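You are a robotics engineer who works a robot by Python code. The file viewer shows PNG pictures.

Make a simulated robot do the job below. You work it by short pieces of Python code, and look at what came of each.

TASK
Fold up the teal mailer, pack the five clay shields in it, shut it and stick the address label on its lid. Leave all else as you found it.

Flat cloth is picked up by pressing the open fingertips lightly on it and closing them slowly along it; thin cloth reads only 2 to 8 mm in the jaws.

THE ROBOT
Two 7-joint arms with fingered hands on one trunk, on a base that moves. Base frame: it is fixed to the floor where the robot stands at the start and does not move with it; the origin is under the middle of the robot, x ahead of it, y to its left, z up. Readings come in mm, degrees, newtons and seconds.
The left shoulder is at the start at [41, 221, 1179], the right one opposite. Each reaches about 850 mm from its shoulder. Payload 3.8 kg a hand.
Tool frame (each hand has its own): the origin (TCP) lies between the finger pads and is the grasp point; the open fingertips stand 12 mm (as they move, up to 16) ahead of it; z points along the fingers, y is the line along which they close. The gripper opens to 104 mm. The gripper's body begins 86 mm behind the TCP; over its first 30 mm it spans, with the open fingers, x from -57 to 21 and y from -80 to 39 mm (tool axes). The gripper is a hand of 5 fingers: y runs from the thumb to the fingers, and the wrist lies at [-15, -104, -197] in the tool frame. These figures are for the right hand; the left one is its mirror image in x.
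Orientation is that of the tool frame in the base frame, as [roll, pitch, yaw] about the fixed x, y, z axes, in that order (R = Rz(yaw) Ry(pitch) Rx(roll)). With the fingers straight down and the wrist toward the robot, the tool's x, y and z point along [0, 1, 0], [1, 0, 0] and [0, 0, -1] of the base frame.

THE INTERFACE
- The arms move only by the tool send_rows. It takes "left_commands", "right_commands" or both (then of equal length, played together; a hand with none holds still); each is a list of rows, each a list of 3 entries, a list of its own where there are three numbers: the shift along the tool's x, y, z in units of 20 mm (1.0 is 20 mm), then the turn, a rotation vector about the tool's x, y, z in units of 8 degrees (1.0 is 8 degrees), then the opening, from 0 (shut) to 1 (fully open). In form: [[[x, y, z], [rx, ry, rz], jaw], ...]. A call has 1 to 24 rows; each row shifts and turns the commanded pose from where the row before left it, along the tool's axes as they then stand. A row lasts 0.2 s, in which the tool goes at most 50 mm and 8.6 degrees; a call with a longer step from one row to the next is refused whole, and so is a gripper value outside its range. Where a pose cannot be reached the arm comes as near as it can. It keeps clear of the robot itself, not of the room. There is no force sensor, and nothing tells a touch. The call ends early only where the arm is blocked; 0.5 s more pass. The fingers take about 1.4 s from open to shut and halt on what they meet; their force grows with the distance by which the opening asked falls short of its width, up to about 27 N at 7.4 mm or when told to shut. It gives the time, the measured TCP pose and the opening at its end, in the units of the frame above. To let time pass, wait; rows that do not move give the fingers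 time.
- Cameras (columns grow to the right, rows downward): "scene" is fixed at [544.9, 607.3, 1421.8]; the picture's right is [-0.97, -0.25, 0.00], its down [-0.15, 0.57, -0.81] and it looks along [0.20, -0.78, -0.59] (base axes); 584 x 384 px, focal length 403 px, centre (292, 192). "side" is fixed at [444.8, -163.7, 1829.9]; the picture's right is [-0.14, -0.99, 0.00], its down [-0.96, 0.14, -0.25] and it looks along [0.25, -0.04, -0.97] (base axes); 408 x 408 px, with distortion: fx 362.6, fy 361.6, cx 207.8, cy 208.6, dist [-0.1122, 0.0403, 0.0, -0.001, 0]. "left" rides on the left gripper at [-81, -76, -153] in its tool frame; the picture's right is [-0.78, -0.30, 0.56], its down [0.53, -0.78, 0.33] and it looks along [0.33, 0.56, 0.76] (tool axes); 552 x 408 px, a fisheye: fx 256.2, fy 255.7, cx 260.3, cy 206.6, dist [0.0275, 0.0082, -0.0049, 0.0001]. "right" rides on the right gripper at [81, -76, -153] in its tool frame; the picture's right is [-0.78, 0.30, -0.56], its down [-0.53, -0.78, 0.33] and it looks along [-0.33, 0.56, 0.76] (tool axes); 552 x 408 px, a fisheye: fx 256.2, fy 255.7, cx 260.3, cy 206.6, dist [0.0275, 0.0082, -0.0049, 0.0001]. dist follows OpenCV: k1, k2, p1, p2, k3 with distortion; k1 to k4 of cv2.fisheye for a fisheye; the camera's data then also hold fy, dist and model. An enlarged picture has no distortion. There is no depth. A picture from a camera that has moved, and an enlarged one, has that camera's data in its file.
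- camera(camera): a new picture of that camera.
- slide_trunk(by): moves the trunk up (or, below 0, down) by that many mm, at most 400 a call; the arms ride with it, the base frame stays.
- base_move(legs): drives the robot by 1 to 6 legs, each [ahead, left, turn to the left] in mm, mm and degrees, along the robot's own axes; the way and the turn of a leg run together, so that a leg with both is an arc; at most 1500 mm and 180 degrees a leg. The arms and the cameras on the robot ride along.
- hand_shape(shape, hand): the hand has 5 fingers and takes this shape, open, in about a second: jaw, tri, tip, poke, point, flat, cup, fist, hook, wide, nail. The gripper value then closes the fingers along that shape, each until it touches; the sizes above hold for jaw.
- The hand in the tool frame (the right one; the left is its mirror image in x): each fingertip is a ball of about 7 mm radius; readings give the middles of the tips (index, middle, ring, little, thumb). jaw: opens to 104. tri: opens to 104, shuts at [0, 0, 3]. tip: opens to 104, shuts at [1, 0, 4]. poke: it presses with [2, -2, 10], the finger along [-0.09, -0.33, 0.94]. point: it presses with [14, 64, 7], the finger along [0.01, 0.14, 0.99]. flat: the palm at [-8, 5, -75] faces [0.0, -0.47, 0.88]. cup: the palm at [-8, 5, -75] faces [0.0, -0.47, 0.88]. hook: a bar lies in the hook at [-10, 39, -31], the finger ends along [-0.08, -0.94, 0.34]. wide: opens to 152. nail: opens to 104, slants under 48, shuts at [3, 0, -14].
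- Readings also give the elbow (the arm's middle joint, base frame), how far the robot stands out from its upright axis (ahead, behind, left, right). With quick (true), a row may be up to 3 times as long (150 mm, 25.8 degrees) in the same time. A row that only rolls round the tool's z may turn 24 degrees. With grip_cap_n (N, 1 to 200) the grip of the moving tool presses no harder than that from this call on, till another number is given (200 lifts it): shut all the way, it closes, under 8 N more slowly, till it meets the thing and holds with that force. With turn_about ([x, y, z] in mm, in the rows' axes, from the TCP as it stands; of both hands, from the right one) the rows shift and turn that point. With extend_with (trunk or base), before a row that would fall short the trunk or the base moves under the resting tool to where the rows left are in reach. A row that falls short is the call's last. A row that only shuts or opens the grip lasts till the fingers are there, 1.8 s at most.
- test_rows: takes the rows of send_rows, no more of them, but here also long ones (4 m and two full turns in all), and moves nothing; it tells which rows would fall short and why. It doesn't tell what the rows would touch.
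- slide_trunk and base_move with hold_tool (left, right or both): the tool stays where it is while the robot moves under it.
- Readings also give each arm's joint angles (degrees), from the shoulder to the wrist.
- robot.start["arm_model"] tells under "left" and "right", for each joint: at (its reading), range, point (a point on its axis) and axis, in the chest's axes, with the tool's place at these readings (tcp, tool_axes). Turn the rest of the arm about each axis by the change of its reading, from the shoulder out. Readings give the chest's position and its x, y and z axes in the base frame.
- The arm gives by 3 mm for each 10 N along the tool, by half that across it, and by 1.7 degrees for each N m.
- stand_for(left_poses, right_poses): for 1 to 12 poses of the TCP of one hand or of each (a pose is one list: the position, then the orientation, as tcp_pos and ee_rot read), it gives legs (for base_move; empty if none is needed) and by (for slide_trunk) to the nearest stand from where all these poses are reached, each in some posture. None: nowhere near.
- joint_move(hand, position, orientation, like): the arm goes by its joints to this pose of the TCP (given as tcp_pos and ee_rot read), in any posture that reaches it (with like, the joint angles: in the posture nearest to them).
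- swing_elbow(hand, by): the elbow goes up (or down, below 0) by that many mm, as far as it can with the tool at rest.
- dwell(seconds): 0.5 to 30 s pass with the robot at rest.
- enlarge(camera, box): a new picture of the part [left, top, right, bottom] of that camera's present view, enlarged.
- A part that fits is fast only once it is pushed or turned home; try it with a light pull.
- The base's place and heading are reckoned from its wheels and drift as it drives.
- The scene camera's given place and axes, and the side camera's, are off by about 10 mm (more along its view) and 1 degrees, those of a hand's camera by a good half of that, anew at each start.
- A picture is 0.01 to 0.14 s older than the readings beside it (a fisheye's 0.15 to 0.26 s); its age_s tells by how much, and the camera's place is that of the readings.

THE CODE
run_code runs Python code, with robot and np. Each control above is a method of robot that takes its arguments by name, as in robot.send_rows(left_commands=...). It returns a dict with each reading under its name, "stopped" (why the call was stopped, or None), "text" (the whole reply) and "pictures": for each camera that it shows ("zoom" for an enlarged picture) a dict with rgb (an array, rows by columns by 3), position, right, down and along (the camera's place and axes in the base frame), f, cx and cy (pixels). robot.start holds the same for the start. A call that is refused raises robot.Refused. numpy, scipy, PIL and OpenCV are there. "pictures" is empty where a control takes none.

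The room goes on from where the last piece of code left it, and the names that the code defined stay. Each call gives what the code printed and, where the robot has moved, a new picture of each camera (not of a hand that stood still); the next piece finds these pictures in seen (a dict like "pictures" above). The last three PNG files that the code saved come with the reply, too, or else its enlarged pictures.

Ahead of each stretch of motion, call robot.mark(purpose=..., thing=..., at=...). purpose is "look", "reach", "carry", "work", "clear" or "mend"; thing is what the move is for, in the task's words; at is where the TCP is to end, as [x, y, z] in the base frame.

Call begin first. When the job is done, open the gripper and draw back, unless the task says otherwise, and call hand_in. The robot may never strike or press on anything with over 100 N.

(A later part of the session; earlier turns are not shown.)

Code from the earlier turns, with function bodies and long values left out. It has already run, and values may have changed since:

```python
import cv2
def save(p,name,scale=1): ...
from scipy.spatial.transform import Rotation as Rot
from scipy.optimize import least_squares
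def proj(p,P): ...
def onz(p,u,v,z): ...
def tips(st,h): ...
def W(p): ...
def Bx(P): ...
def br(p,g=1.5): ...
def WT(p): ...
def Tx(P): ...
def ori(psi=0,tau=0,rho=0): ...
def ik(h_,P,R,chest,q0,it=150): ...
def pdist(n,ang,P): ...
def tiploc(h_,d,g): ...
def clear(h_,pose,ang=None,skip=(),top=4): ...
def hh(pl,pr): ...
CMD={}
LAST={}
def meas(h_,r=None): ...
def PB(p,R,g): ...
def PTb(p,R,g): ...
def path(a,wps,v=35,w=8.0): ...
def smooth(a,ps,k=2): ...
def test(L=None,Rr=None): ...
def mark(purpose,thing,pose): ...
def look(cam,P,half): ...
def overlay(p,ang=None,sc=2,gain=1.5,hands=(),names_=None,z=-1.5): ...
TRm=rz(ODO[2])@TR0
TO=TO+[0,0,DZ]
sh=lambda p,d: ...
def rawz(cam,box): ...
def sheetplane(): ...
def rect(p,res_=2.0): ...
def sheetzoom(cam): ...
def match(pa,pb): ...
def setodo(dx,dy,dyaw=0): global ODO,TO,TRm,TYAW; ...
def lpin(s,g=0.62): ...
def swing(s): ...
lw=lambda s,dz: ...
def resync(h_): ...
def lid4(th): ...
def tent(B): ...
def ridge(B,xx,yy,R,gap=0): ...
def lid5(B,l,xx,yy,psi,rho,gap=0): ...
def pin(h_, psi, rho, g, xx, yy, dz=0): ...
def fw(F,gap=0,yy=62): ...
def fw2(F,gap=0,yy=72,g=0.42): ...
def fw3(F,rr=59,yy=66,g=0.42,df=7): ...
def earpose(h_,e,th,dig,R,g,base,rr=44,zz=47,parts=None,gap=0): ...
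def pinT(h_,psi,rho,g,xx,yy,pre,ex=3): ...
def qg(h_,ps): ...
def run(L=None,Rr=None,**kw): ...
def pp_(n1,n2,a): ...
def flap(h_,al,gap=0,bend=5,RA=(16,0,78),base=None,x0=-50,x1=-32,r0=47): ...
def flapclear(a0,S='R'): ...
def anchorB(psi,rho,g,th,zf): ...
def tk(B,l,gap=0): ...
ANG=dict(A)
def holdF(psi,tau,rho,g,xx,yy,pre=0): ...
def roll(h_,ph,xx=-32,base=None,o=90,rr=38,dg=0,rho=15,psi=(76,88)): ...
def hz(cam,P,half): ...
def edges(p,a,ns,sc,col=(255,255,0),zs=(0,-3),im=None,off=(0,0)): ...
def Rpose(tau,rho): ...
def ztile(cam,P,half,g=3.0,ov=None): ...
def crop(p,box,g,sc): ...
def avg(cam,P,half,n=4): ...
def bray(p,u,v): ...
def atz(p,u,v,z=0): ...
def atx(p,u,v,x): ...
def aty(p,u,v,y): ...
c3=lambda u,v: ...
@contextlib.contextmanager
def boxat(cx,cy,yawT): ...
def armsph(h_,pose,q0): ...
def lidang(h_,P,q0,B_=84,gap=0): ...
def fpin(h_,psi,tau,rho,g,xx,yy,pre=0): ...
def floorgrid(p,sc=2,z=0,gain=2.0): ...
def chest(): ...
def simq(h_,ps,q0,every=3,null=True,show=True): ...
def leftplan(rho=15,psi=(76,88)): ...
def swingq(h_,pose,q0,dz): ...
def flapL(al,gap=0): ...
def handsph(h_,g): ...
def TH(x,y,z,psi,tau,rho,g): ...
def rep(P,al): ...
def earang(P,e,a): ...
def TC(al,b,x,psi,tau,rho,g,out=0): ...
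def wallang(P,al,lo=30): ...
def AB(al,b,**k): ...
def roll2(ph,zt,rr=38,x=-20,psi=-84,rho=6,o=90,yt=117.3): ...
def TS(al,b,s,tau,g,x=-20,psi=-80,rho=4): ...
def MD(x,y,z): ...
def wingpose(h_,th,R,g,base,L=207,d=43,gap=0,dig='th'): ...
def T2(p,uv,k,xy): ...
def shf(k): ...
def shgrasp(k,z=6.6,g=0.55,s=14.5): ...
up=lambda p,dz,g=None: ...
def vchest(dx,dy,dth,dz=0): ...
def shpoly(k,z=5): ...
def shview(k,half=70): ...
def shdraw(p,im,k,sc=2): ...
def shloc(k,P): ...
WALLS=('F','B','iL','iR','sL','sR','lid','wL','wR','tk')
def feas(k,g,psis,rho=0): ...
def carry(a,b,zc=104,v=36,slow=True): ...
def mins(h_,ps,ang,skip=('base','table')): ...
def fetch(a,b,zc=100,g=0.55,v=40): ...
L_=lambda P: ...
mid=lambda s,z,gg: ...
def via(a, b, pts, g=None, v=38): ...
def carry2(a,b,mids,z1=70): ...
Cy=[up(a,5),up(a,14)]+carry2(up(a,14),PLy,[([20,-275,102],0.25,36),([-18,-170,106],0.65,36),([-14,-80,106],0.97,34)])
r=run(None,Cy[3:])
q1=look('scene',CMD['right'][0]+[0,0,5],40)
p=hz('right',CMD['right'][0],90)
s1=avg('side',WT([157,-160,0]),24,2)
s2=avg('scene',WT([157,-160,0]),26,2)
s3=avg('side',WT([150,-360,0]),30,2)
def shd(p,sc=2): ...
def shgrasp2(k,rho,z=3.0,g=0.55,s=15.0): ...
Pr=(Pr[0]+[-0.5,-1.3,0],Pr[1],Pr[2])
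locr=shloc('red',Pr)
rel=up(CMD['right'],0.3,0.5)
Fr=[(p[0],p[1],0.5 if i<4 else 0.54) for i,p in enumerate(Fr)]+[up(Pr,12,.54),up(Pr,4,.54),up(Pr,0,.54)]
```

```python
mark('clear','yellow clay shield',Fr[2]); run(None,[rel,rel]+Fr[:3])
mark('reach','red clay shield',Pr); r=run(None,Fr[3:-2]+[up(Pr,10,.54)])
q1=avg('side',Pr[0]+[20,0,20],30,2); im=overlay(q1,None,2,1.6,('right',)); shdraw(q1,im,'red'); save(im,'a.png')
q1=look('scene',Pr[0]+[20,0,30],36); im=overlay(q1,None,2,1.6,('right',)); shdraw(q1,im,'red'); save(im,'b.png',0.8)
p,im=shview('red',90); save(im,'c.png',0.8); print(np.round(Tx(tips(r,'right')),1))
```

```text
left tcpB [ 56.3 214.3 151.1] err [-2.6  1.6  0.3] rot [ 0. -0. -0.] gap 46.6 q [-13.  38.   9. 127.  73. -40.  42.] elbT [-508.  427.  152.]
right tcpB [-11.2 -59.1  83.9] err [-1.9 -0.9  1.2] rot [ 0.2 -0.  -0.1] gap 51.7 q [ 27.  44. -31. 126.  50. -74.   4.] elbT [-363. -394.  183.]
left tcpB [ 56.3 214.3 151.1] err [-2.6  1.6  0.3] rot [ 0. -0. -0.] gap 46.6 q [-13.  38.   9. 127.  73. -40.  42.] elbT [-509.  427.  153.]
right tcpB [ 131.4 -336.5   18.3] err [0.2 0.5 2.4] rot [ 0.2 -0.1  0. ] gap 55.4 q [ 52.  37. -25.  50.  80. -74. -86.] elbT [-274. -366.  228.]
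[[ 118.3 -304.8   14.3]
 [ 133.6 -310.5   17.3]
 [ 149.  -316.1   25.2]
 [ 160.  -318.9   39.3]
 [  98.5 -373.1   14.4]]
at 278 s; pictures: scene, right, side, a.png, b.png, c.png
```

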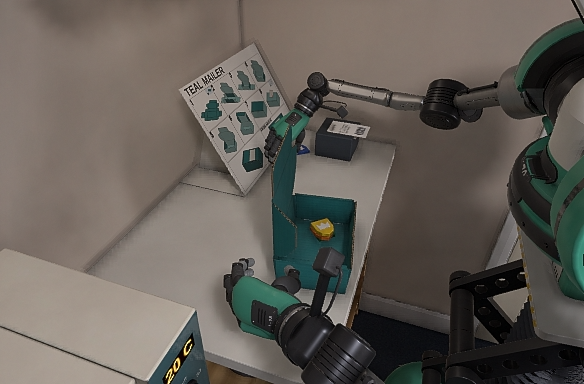

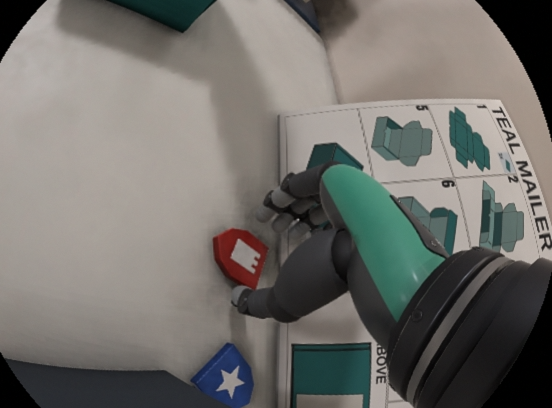

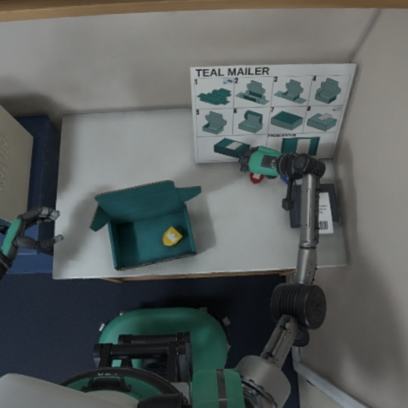

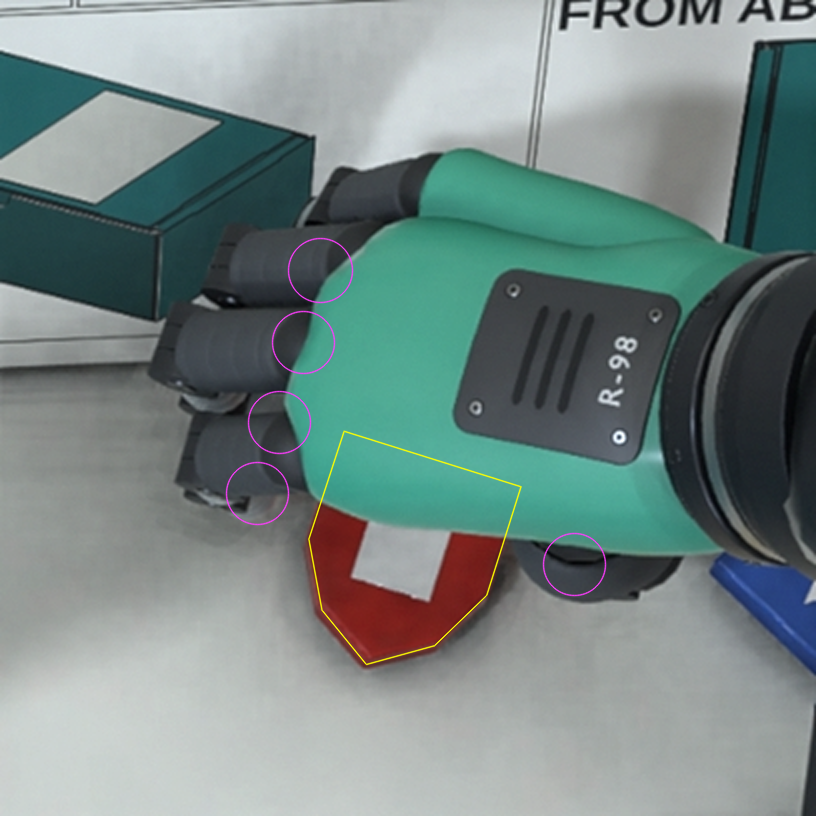

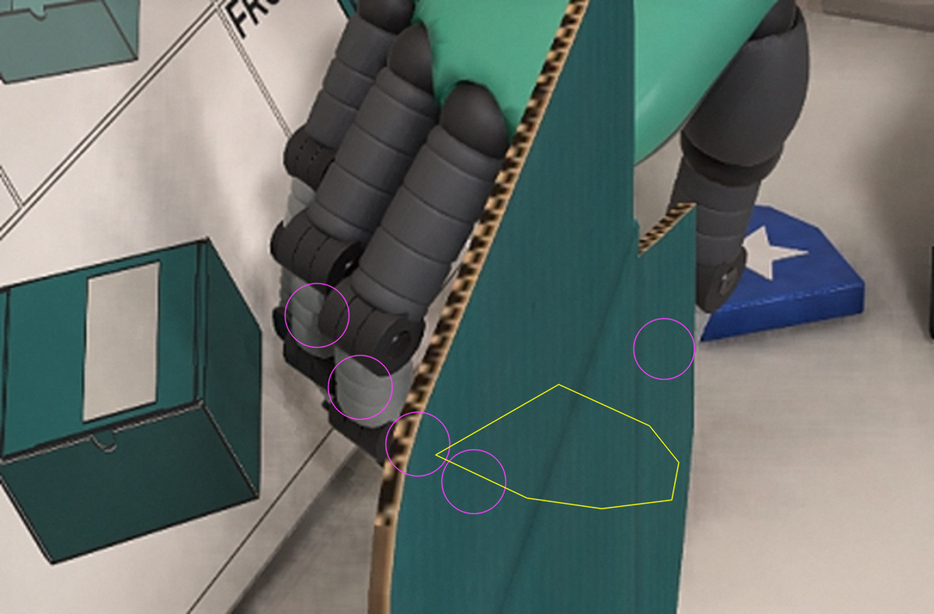

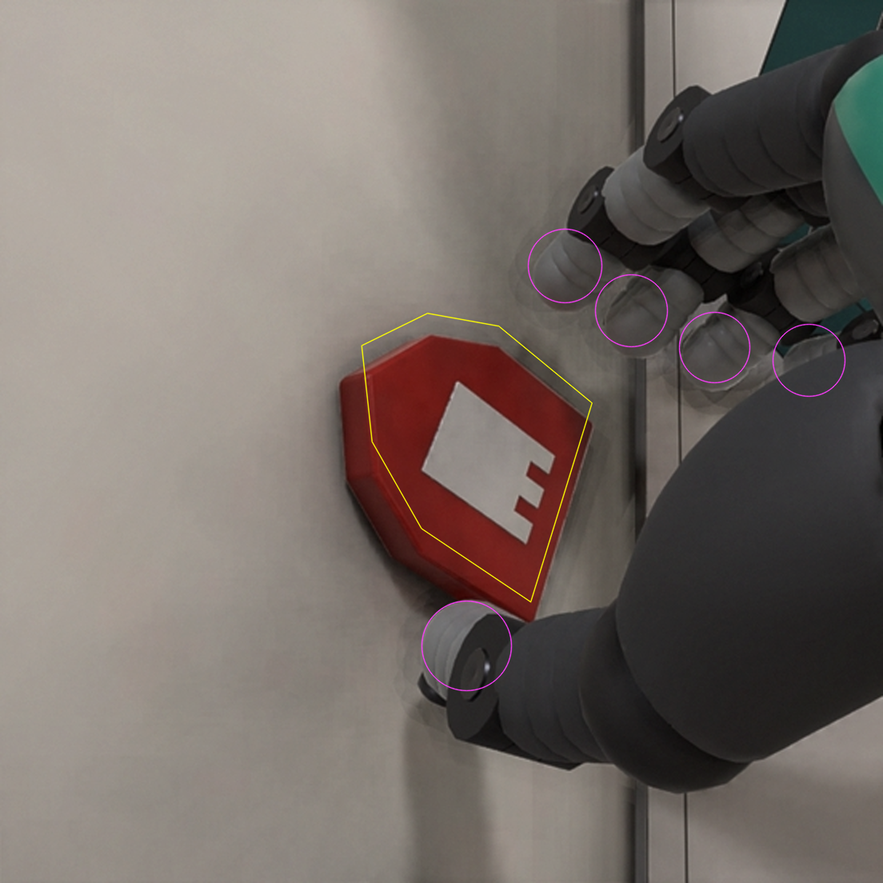

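```python
c=CMD['right']; Pr2=(c[0]+TRm@[-1.6,-1.8,-11.3],c[1],c[2])
run(None,[up(Pr2,4),Pr2]); r=run(None,[up(Pr2,0,0.33)],grip_cap_n=7); print(np.round(Tx(tips(r,'right')),1)); zg=Tx(r['right_tcp_pos'])[2]
a=CMD['right']; PLr=PB([-9,55.5,zg+3-1.0],ori(0,0.13*11,-11),0.33)
l1=[(a[0]+TRm@[-0.5,0,5],a[1],a[2]),(a[0]+TRm@[-2,0,14],a[1],a[2])]
Cr=l1+carry2(l1[-1],PLr,[([70,-290,100],0.15,36),([-15,-175,108],0.5,38),([-18,-60,108],0.8,38),([-14,30,104],0.98,34)],z1=64)
print(len(Cr),mins('right',Cr[3:],ANG)); o=simq('right',Cr,r['right_joint angles'],5); print(min(hh(CMD['left'],p) for p in Cr))
mark('carry','red clay shield',PLr); r=run(None,Cr[:3])
p=hz('right',CMD['right'][0],80); save(overlay(p,None,1.5,1.5,('right',)),'b.png')
q1=look('scene',CMD['right'][0]+[0,0,10],36); save(overlay(q1,None,2,1.5),'a.png',0.8)
```

```text
left tcpB [ 56.8 214.4 151.8] err [-2.2  1.7  1. ] rot [-0.1 -0.1 -0.2] gap 46.6 q [-13.  38.   9. 127.  73. -40.  42.] elbT [-509.  427.  153.]
right tcpB [ 127.8 -338.5    9.3] err [-1.6 -0.1  4.7] rot [-0.  -0.2 -0. ] gap 55.5 q [ 52.  37. -25.  48.  80. -73. -87.] elbT [-275. -367.  230.]
left tcpB [ 57.  214.  151.8] err [-1.9  1.3  1. ] rot [-0.1 -0.1 -0.2] gap 46.6 q [-13.  38.   9. 127.  73. -40.  42.] elbT [-509.  427.  153.]
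right tcpB [ 129.1 -338.6    8.5] err [-0.3 -0.1  3.9] rot [ 0.1 -0.2 -0.1] gap 40.8 q [ 52.  37. -25.  48.  80. -73. -87.] elbT [-275. -367.  230.]
[[ 113.8 -314.5    5.3]
 [ 129.9 -320.9    7.4]
 [ 142.2 -329.6   14. ]
 [ 154.4 -332.8   29. ]
 [ 101.1 -367.1    5.5]]
25 [((11.7, 'iL', 'th0'), 21), ((12.9, 'iL', 'th0'), 20), ((15.2, 'iL', 'ix0'), 19), ((18.7, 'iL', 'ix0'), 18)]
0 [ 129. -338.   10.] [ 53.  37. -26.  48.  80. -73. -88.] dq 1 e 0 elb [-273. -365.  231.]
5 [  86. -303.   88.] [ 42.  53. -26.  82.  84. -69. -60.] dq 9 e 0 elb [-336. -425.  242.]
10 [ -10. -175.  108.] [ 24.  69. -27. 128.  56. -59.   5.] dq 14 e 0 elb [-405. -467.  276.]
15 [-17. -30. 107.] [ 46.  41. -57. 132.  22. -94.  46.] dq 7 e 0 elb [-302. -370.  204.]
20 [-10.  55.  51.] [ 61.  26. -83. 118.  18. -97.  70.] dq 3 e 0 elb [-238. -299.  221.]
24 [-9. 56. 11.] [ 59.  25. -87. 114.  14. -92.  72.] dq 0 e 0 elb [-244. -298.  212.]
(101.8, 'th2', 'cam')
left tcpB [ 58.1 213.  150.1] err [-0.9  0.3 -0.7] rot [-0.  0.  0.] gap 46.6 q [-13.  38.   9. 127.  73. -40.  42.] elbT [-509.  427.  153.]
right tcpB [ 121.8 -334.3   41. ] err [-1.   0.  -0.3] rot [ 0.1 -0.   0.2] gap 37.7 q [ 50.  40. -23.  58.  80. -75. -80.] elbT [-287. -378.  229.]
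at 281 s; pictures: scene, right, side, b.png, a.png
```

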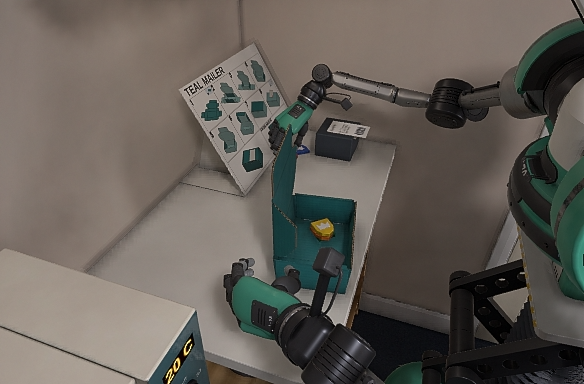

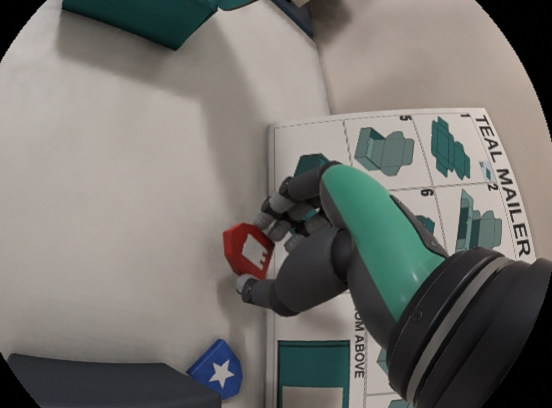

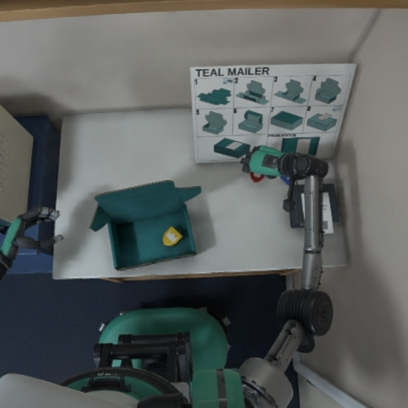

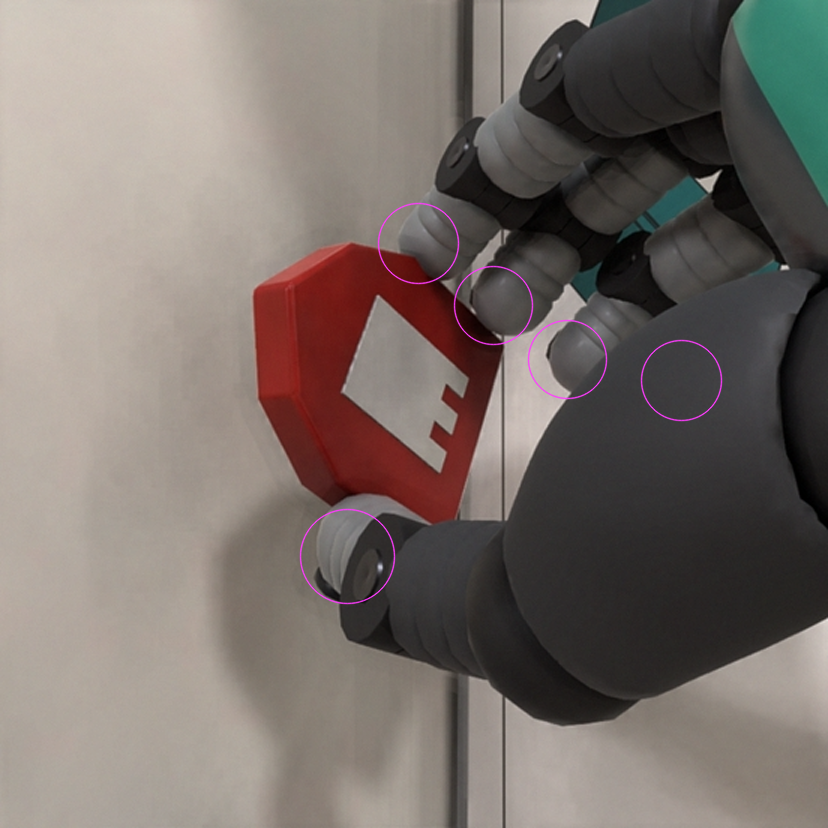

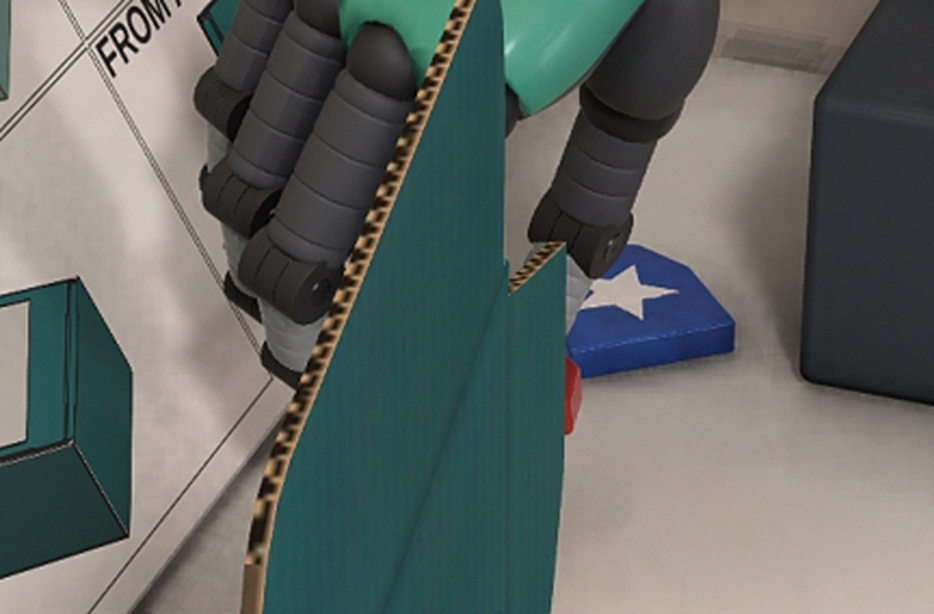

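```python
def fitsh(p,sc,pts,V0):
    c=V0.mean(0)
    def f(x): V=(V0-c)@Rot.from_rotvec(x[3:]).as_matrix().T+c+x[:3]; return np.r_[np.concatenate([proj(p,V[i])[0]*sc-uv for i,uv in pts.items()]),x[:3]*1.0]
    s=least_squares(f,np.zeros(6)); x=s.x; return (V0-c)@Rot.from_rotvec(x[3:]).as_matrix().T+c+x[:3],np.degrees(x[3:]),s.fun
mp,mR=meas('right'); V0=mp+shloc('red',(Pr[0]+[0,0,3.5],Pr[1],0))@mR.T; print(np.round(proj(p,V0)*1.5))
V,rv,res=fitsh(p,1.5,{6:(503,343),5:(418,260),4:(352,244),3:(292,289),2:(299,390)},V0); print(np.round(Tx(V),1),rv,np.round(res,1)); print(np.round(Tx(tips(LAST['r'],'right')),1))
s1=avg('side',WT([157,-160,0]),24,1); save(shd(s1),'a.png',0.7)
```

```text
[[434. 565.]
 [314. 485.]
 [260. 389.]
 [248. 282.]
 [319. 246.]
 [397. 260.]
 [498. 344.]]
[[ 115.  -363.1   34.4]
 [  90.  -353.8   38.4]
 [  78.7 -341.5   40.6]
 [  74.9 -326.2   42. ]
 [  87.7 -317.1   40.7]
 [ 104.3 -315.2   38.5]
 [ 129.3 -324.4   34.5]] [3.8 7.6 1.7] [-0.8 -0.6  0.7 -0.3  0.6  2.7 -1.7 -4.4  0.5  2.6  3.9 -0.2  1.8]
[[ 106.2 -311.3   36.3]
 [ 121.1 -320.1   40.1]
 [ 132.9 -328.8   46.8]
 [ 145.5 -332.5   61.5]
 [  91.9 -363.6   37.3]]
at 281 s; pictures: a.png
```

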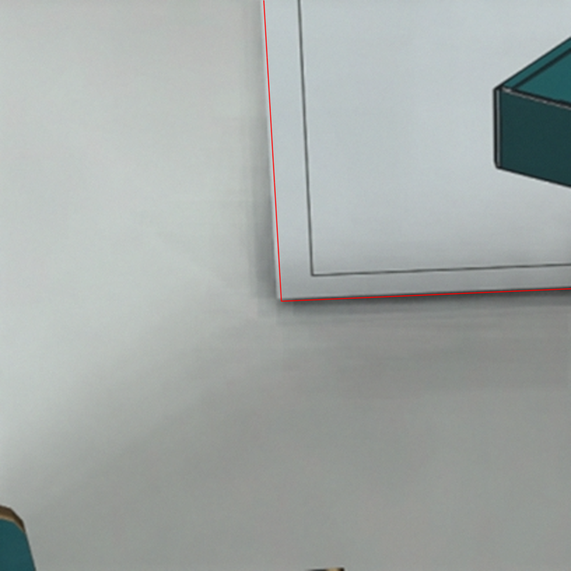

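```python
Cr2=Cr[3:-3]+[up(PLr,11),up(PLr,4.5),up(PLr,1.6)]; test(None,Cr2)
r=run(None,Cr2); print(np.round(Bx(tips(r,'right')),1))
q1=look('scene',CMD['right'][0]+[0,0,25],56); save(overlay(q1,None,2,1.9),'a.png',0.8)
p=hz('right',CMD['right'][0],90); save(overlay(p,None,1.5,1.8,('right',)),'b.png')
```

```text
right 22 every row is in reach
right fingertips at the last pose, as now bent (base frame): [[651.0, 19.0, 814.0], [650.0, 2.0, 818.0], [647.0, -13.0, 824.0], [649.0, -26.0, 839.0], [598.0, 9.0, 815.0]]
left tcpB [ 56.7 214.9 151.5] err [-2.3  2.2  0.7] rot [-0.1 -0.2 -0.1] gap 46.6 q [-13.  38.   9. 127.  73. -40.  42.] elbT [-508.  425.  152.]
right tcpB [-10.   57.   16.9] err [-1.   1.5  4.8] rot [-0.  0.  0.] gap 33.8 q [ 30.  17. -60. 115.  -7. -95.  46.] elbT [-331. -259.  120.]
[[ 13.4  61.6  11.8]
 [ 14.5  45.4  16.2]
 [ 14.8  30.2  23.2]
 [ 15.3  17.6  37.6]
 [-35.8  55.8  14. ]]
at 286 s; pictures: scene, right, side, a.png, b.png
```

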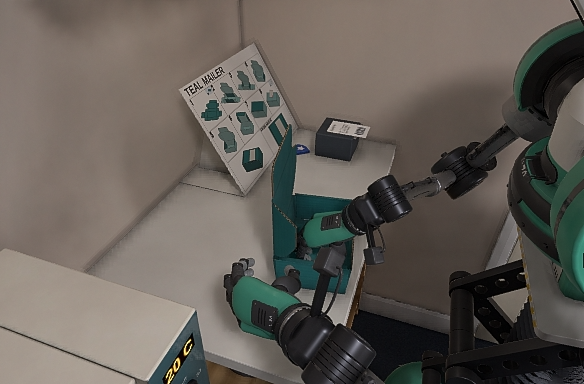

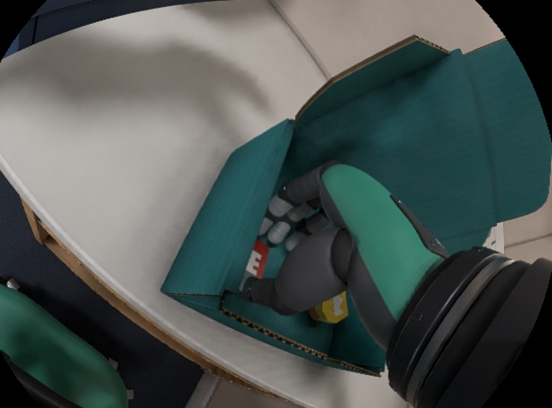

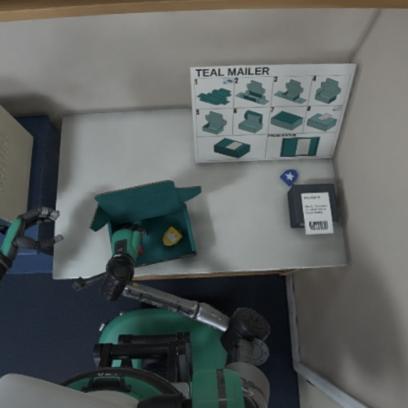

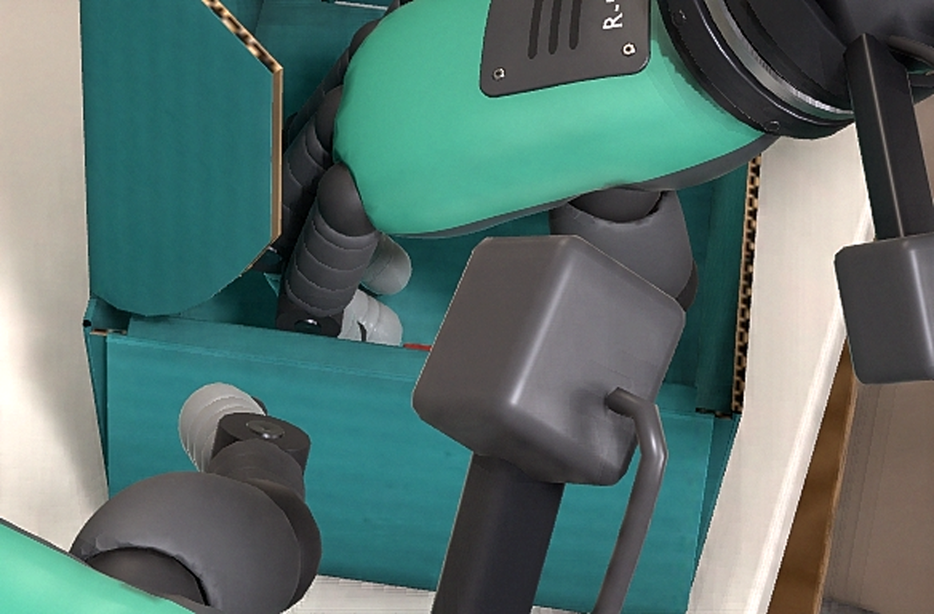

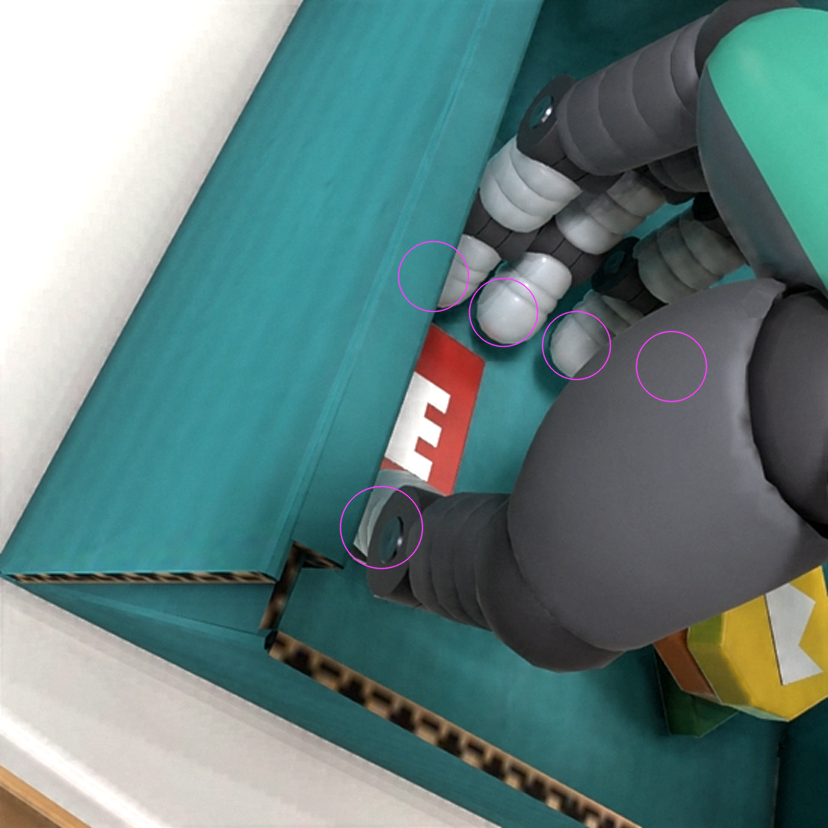

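```python
a=CMD['right']
m,u=shf('blue'); Rb_=ori(np.degrees(np.arctan2(u[1],u[0])),0,0); Pb=PTb(np.r_[m+u*24,6.0]+Rb_[:,0]*2.2,Rb_,0.62); print(np.round(Bx(Pb[0])))
ex=[up(a,10),up(a,28,0.42)]; b1=PB([-14,35,104],ori(0,0,-4),0.5); b2=PB([-22,-60,110],ori(0,0,0),0.55); b3=PB([-22,-190,112],ori(-8,0,0),0.62)
Fb1=ex+smooth(ex[-1],path(ex[-1],[(sh(up(a,72,0.42),[-2,-3,0]),26),(b1,32),(b2,42),(b3,44)]),1)
print(mins('right',Fb1,ANG)); assert mins('right',Fb1,ANG)[0][0][0]>7
mark('clear','red clay shield',b1); run(None,Fb1[:5]); mark('reach','blue clay shield',Pb); run(None,Fb1[5:])
pa=avg('side',W([0,0,20]),46,2); save(overlay(pa,ANG,2,2.0,names_=['base','F','iL','iR']),'a.png')
p=hz('left',W([0,50,5]),70); save(br(p,1.8),'b.png',1.5)
```

```text
[ 107. -431.    6.]
[((15.8, 'iL', 'ix0'), 0), ((19.7, 'F', 'th1'), 1), ((22.0, 'F', 'th2'), 2), ((25.9, 'F', 'th2'), 3)]
left tcpB [ 57.5 214.2 151. ] err [-1.4  1.5  0.2] rot [ 0.  -0.  -0.1] gap 46.6 q [-13.  38.   9. 127.  73. -40.  42.] elbT [-510.  427.  155.]
right tcpB [-15.6  29.3 101.7] err [-1.7 -2.1  2.2] rot [ 0.2 -0.2  0. ] gap 51.0 q [  32.   18.  -49.  127.    4. -104.   42.] elbT [-321. -270.  127.]
left tcpB [ 57.8 214.6 150.9] err [-1.2  1.9  0.1] rot [ 0.  -0.  -0.1] gap 46.6 q [-13.  38.   9. 127.  73. -40.  42.] elbT [-509.  426.  152.]
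right tcpB [ -21.2 -189.9  115.7] err [0.8 0.1 3.7] rot [-0.1 -0.3  0.1] gap 64.9 q [ 11.  45.  -7. 133.  33. -87.  32.] elbT [-415. -403.  170.]
at 289 s; pictures: scene, right, side, a.png, b.png
```

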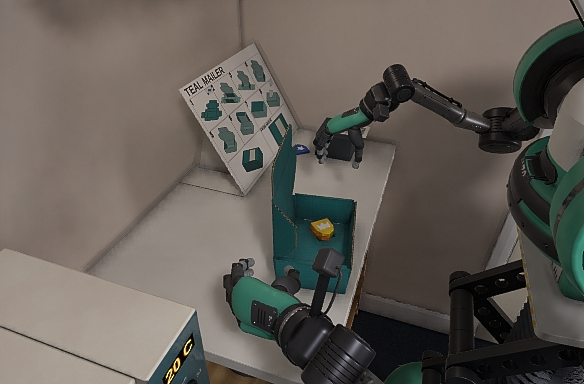

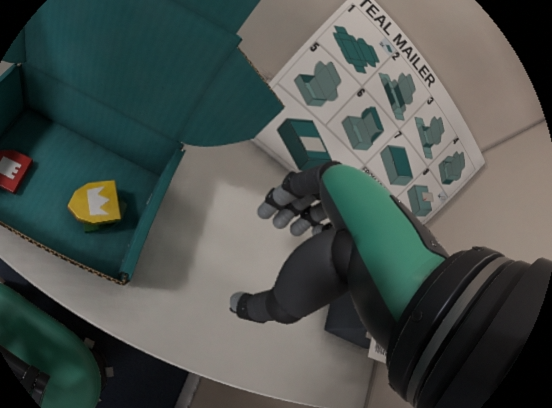

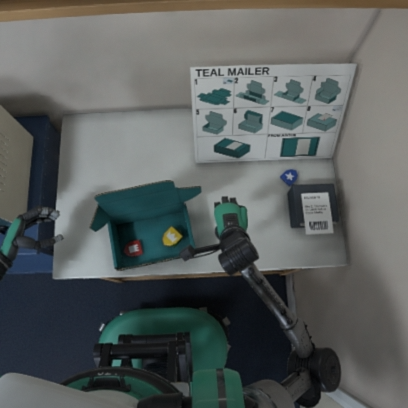

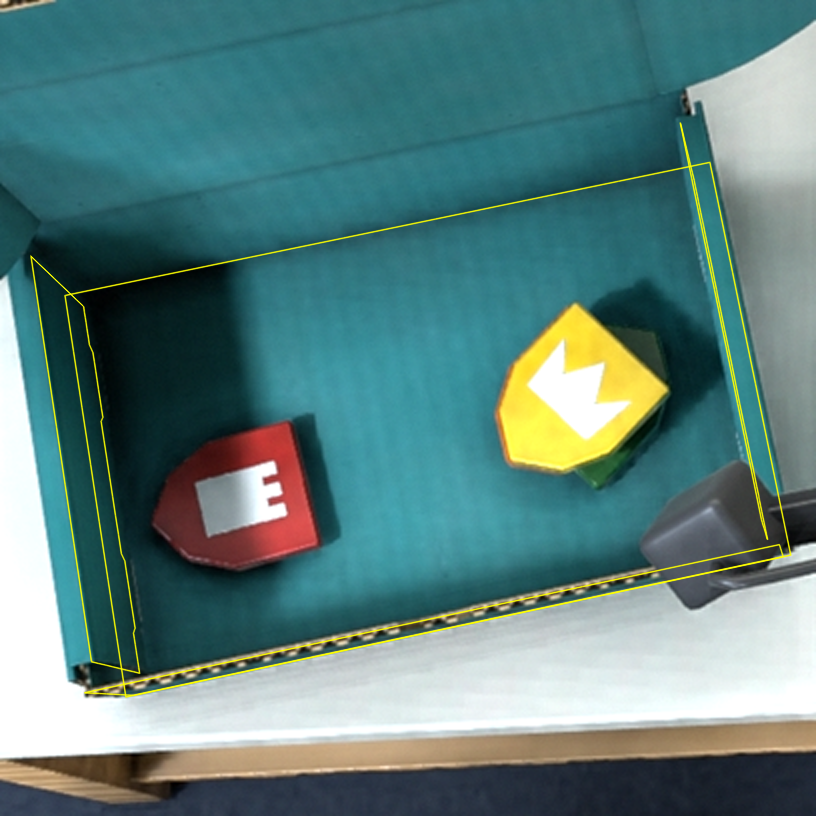

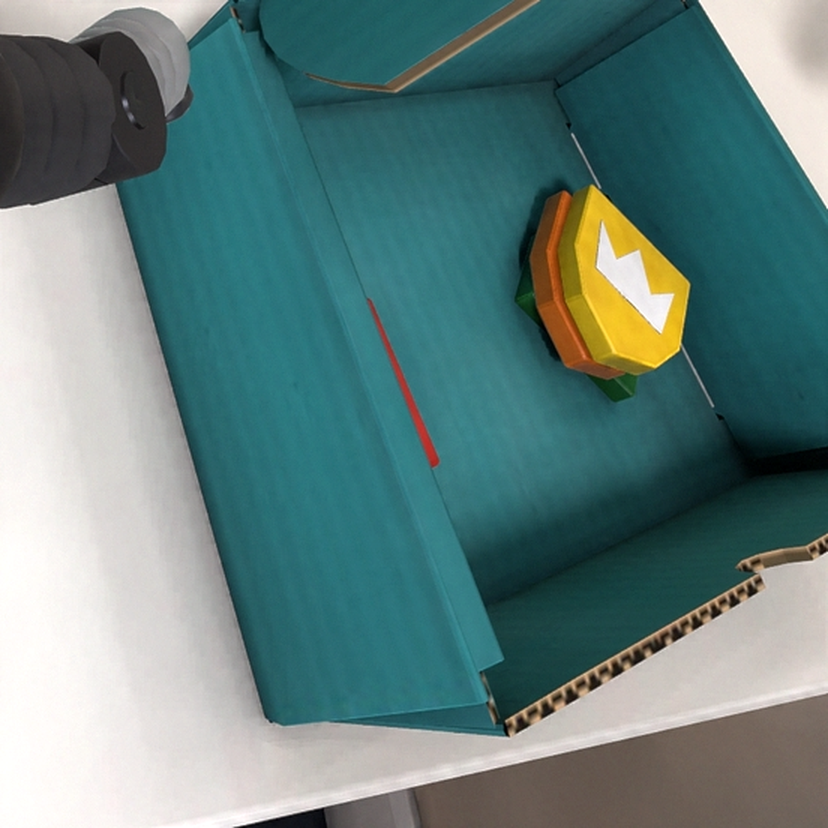

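```python
Pb=PTb(np.r_[m+u*23,6.0]+Rb_[:,0]*2.6,Rb_,0.62); Pb=(Pb[0]+[-0.8,-2,0],Pb[1],0.62); B_=Bx(Pb[0]); a=CMD['right']
Fb2=smooth(a,via(a,Pb,[([25,-310,112],0.4,40),([95,-405,92],0.95,36),([B_[0],B_[1]+3,56],1,28),([B_[0],B_[1],30],1,24)]),1)+[up(Pb,15)]
print(len(Fb2),mins('right',Fb2,ANG)); o=simq('right',Fb2,LAST['r']['right_joint angles'],4); assert mins('right',Fb2,ANG)[0][0][0]>8
r=run(None,Fb2+[Fb2[-1]]); print(np.round(Tx(tips(r,'right')),1))
q1=look('scene',Pb[0]+[0,0,20],36); im=overlay(q1,None,2,1.6,('right',)); shdraw(q1,im,'blue'); save(im,'b.png',0.8)
p,im=shview('blue',80); save(im,'c.png',0.8)
```

```text
13 [((15.2, 'disp', 'th0'), 12), ((15.4, 'disp', 'th1'), 11), ((16.0, 'disp', 'th1'), 10), ((17.0, 'disp', 'th1'), 9)]
0 [ -10. -220.  112.] [ 13.  50.  -8. 129.  34. -85.  37.] dq 5 e 0 elb [-413. -421.  191.]
4 [  42. -334.  107.] [ 29.  58. -21. 109.  35. -81.  52.] dq 6 e 0 elb [-376. -442.  237.]
8 [ 100. -417.   74.] [ 48.  49. -35.  80.  26. -80.  63.] dq 6 e 0 elb [-311. -410.  242.]
12 [ 106. -432.   21.] [ 49.  48. -41.  72.  26. -72.  66.] dq 1 e 0 elb [-305. -403.  236.]
left tcpB [ 57.6 214.3 151. ] err [-1.3  1.6  0.2] rot [ 0.  -0.  -0.1] gap 46.6 q [-13.  38.   9. 127.  73. -40.  42.] elbT [-509.  426.  152.]
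right tcpB [ 104.8 -430.8   22.6] err [-0.9  1.1  1.6] rot [ 0.  -0.2  0.1] gap 64.9 q [ 39.  34. -14.  73.   8. -76.  51.] elbT [-308. -356.  185.]
[[ 129.8 -462.4   18.7]
 [ 117.2 -474.1   18. ]
 [ 104.8 -485.3   22.2]
 [  95.8 -495.8   34.3]
 [  74.4 -406.9   18.8]]
at 293 s; pictures: scene, right, side, b.png, c.png
```

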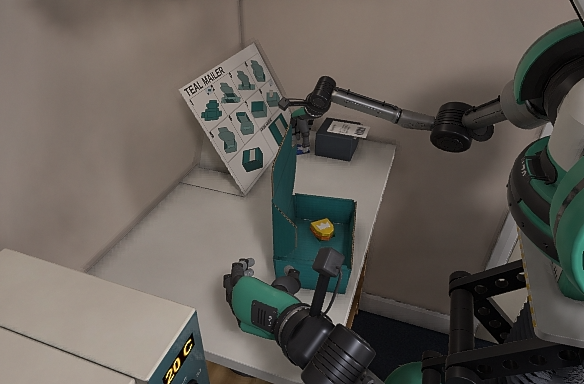

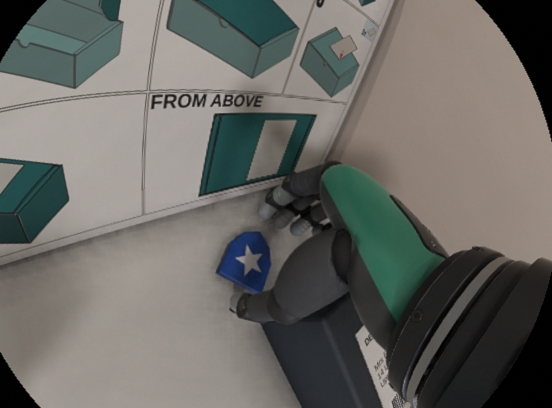

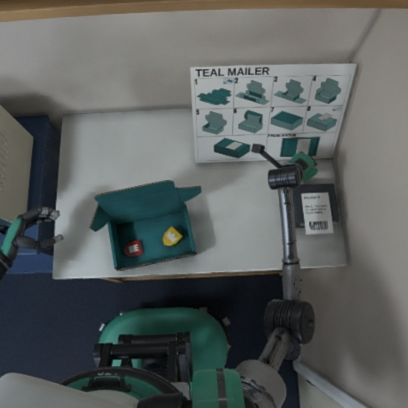

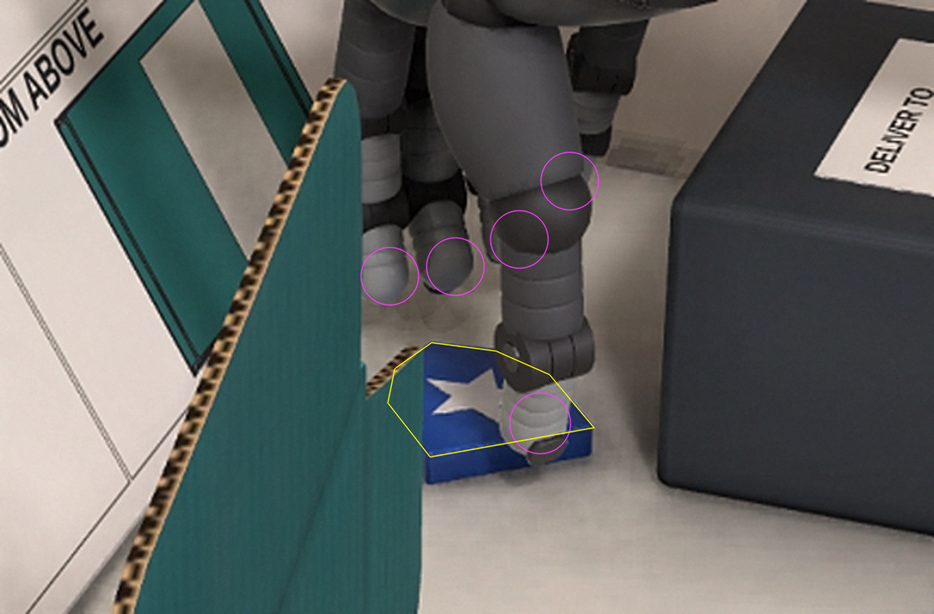

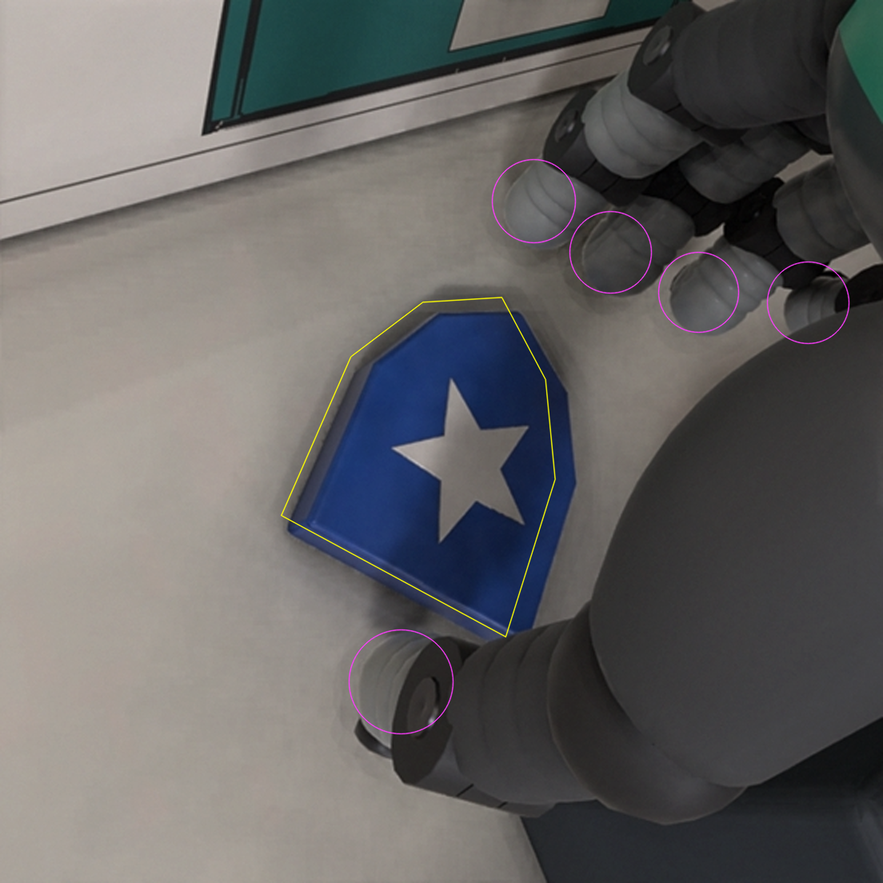

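```python
mp,mR=meas('right'); sc=1.6
for z in(5,7):
    Q=np.array([onz(p,(u_-5)/sc,(v_-3)/sc,TO[2]+z) for u_,v_ in((308,523),(519,313),(438,314),(567,393),(576,484),(371,366))]); print(z,np.round((Q-mp)@mR,1)[:,:2].tolist())
print(LAST['r']['right_fingertips'])
```

```text
5 [[16.7, -21.8], [-3.7, 27.4], [10.1, 18.8], [-17.3, 19.1], [-24.2, 5.3], [17.2, 4.6]]
7 [[17.4, -22.5], [-2.7, 26.2], [10.9, 17.7], [-16.2, 18.0], [-23.1, 4.4], [17.9, 3.7]]
[[6.1, 38.9, 4.0], [-11.0, 39.6, 4.6], [-27.7, 40.1, 0.4], [-41.4, 42.3, -11.8], [-0.1, -39.3, 3.7]]
at 293 s; pictures: none, as the robot has not moved
```

```python
c=CMD['right']; Pb2=(c[0]+c[1]@[-0.7,0,0]+[0,0,-15.3],c[1],c[2])
run(None,[up(Pb2,5),Pb2]); r=run(None,[up(Pb2,0,0.385)],grip_cap_n=7); print(np.round(Tx(tips(r,'right')),1)); zg=Tx(r['right_tcp_pos'])[2]
cr=atz(pa,243/2,497/2,8); print(cr)
a=CMD['right']; PLb=PB([cr[0]+0.5,cr[1]-2.5,zg+11-1.2],ori(0,0,0),0.385); print(clear('right',up(PLb,0,0.56),ANG,('base','table'),3))
Cb=[up(a,5),up(a,14)]+carry2(up(a,14),PLb,[([88,-385,104],0.08,30),([20,-300,112],0.6,38),([-22,-180,110],0.92,38),([-20,-60,108],1,38),([-14,35,106],1,34)],z1=62)
print(len(Cb),mins('right',Cb,ANG))
mark('carry','blue clay shield',PLb); r=run(None,Cb[:3]); print(np.round(Tx(tips(r,'right')),1))
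p=hz('right',CMD['right'][0],80); save(overlay(p,None,1.5,1.7,('right',)),'b.png')
q1=look('scene',CMD['right'][0]+[0,0,10],30); save(overlay(q1,None,2,1.6),'a.png',0.8)
```

```text
left tcpB [ 57.6 214.4 151.1] err [-1.4  1.7  0.3] rot [ 0.  -0.  -0.1] gap 46.6 q [-13.  38.   9. 127.  73. -40.  42.] elbT [-509.  428.  153.]
right tcpB [ 103.4 -432.1    8.9] err [-1.7  0.2  3.2] rot [ 0.  -0.2  0.1] gap 64.9 q [ 38.  33. -14.  71.   7. -74.  52.] elbT [-310. -353.  181.]
left tcpB [ 57.5 214.3 151.1] err [-1.4  1.6  0.3] rot [ 0.  -0.  -0.1] gap 46.6 q [-13.  38.   9. 127.  73. -40.  42.] elbT [-509.  428.  153.]
right tcpB [ 103.5 -432.2    8.9] err [-1.6  0.   3.2] rot [ 0.1 -0.3  0.1] gap 42.5 q [ 38.  33. -14.  71.   7. -74.  52.] elbT [-310. -353.  181.]
[[ 121.1 -457.3    5. ]
 [ 109.2 -466.9    4. ]
 [  94.  -474.3    9. ]
 [  82.9 -486.    20.9]
 [  80.3 -417.4    6.3]]
[-13.1  60.1   8. ]
[(9.8, 'F', 'th1'), (22.8, 'B', 'md0'), (23.1, 'iL', 'ix0')]
28 [((12.5, 'disp', 'th0'), 0), ((15.2, 'F', 'th0'), 27), ((15.3, 'disp', 'th0'), 1), ((16.1, 'disp', 'th1'), 2)]
left tcpB [ 57.5 214.4 151.2] err [-1.5  1.7  0.4] rot [ 0.  -0.1 -0.1] gap 46.6 q [-13.  38.   9. 128.  73. -40.  42.] elbT [-508.  427.  152.]
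right tcpB [ 101.  -426.3   44.4] err [-2.   0.3  3.6] rot [-0.1 -0.3 -0.2] gap 41.9 q [ 39.  36. -14.  77.  10. -80.  51.] elbT [-312. -365.  187.]
[[ 117.8 -451.7   40.5]
 [ 106.1 -461.4   39.6]
 [  90.9 -469.    44.6]
 [  79.9 -480.7   56.6]
 [  76.7 -412.2   41.7]]
at 296 s; pictures: scene, right, side, b.png, a.png
```

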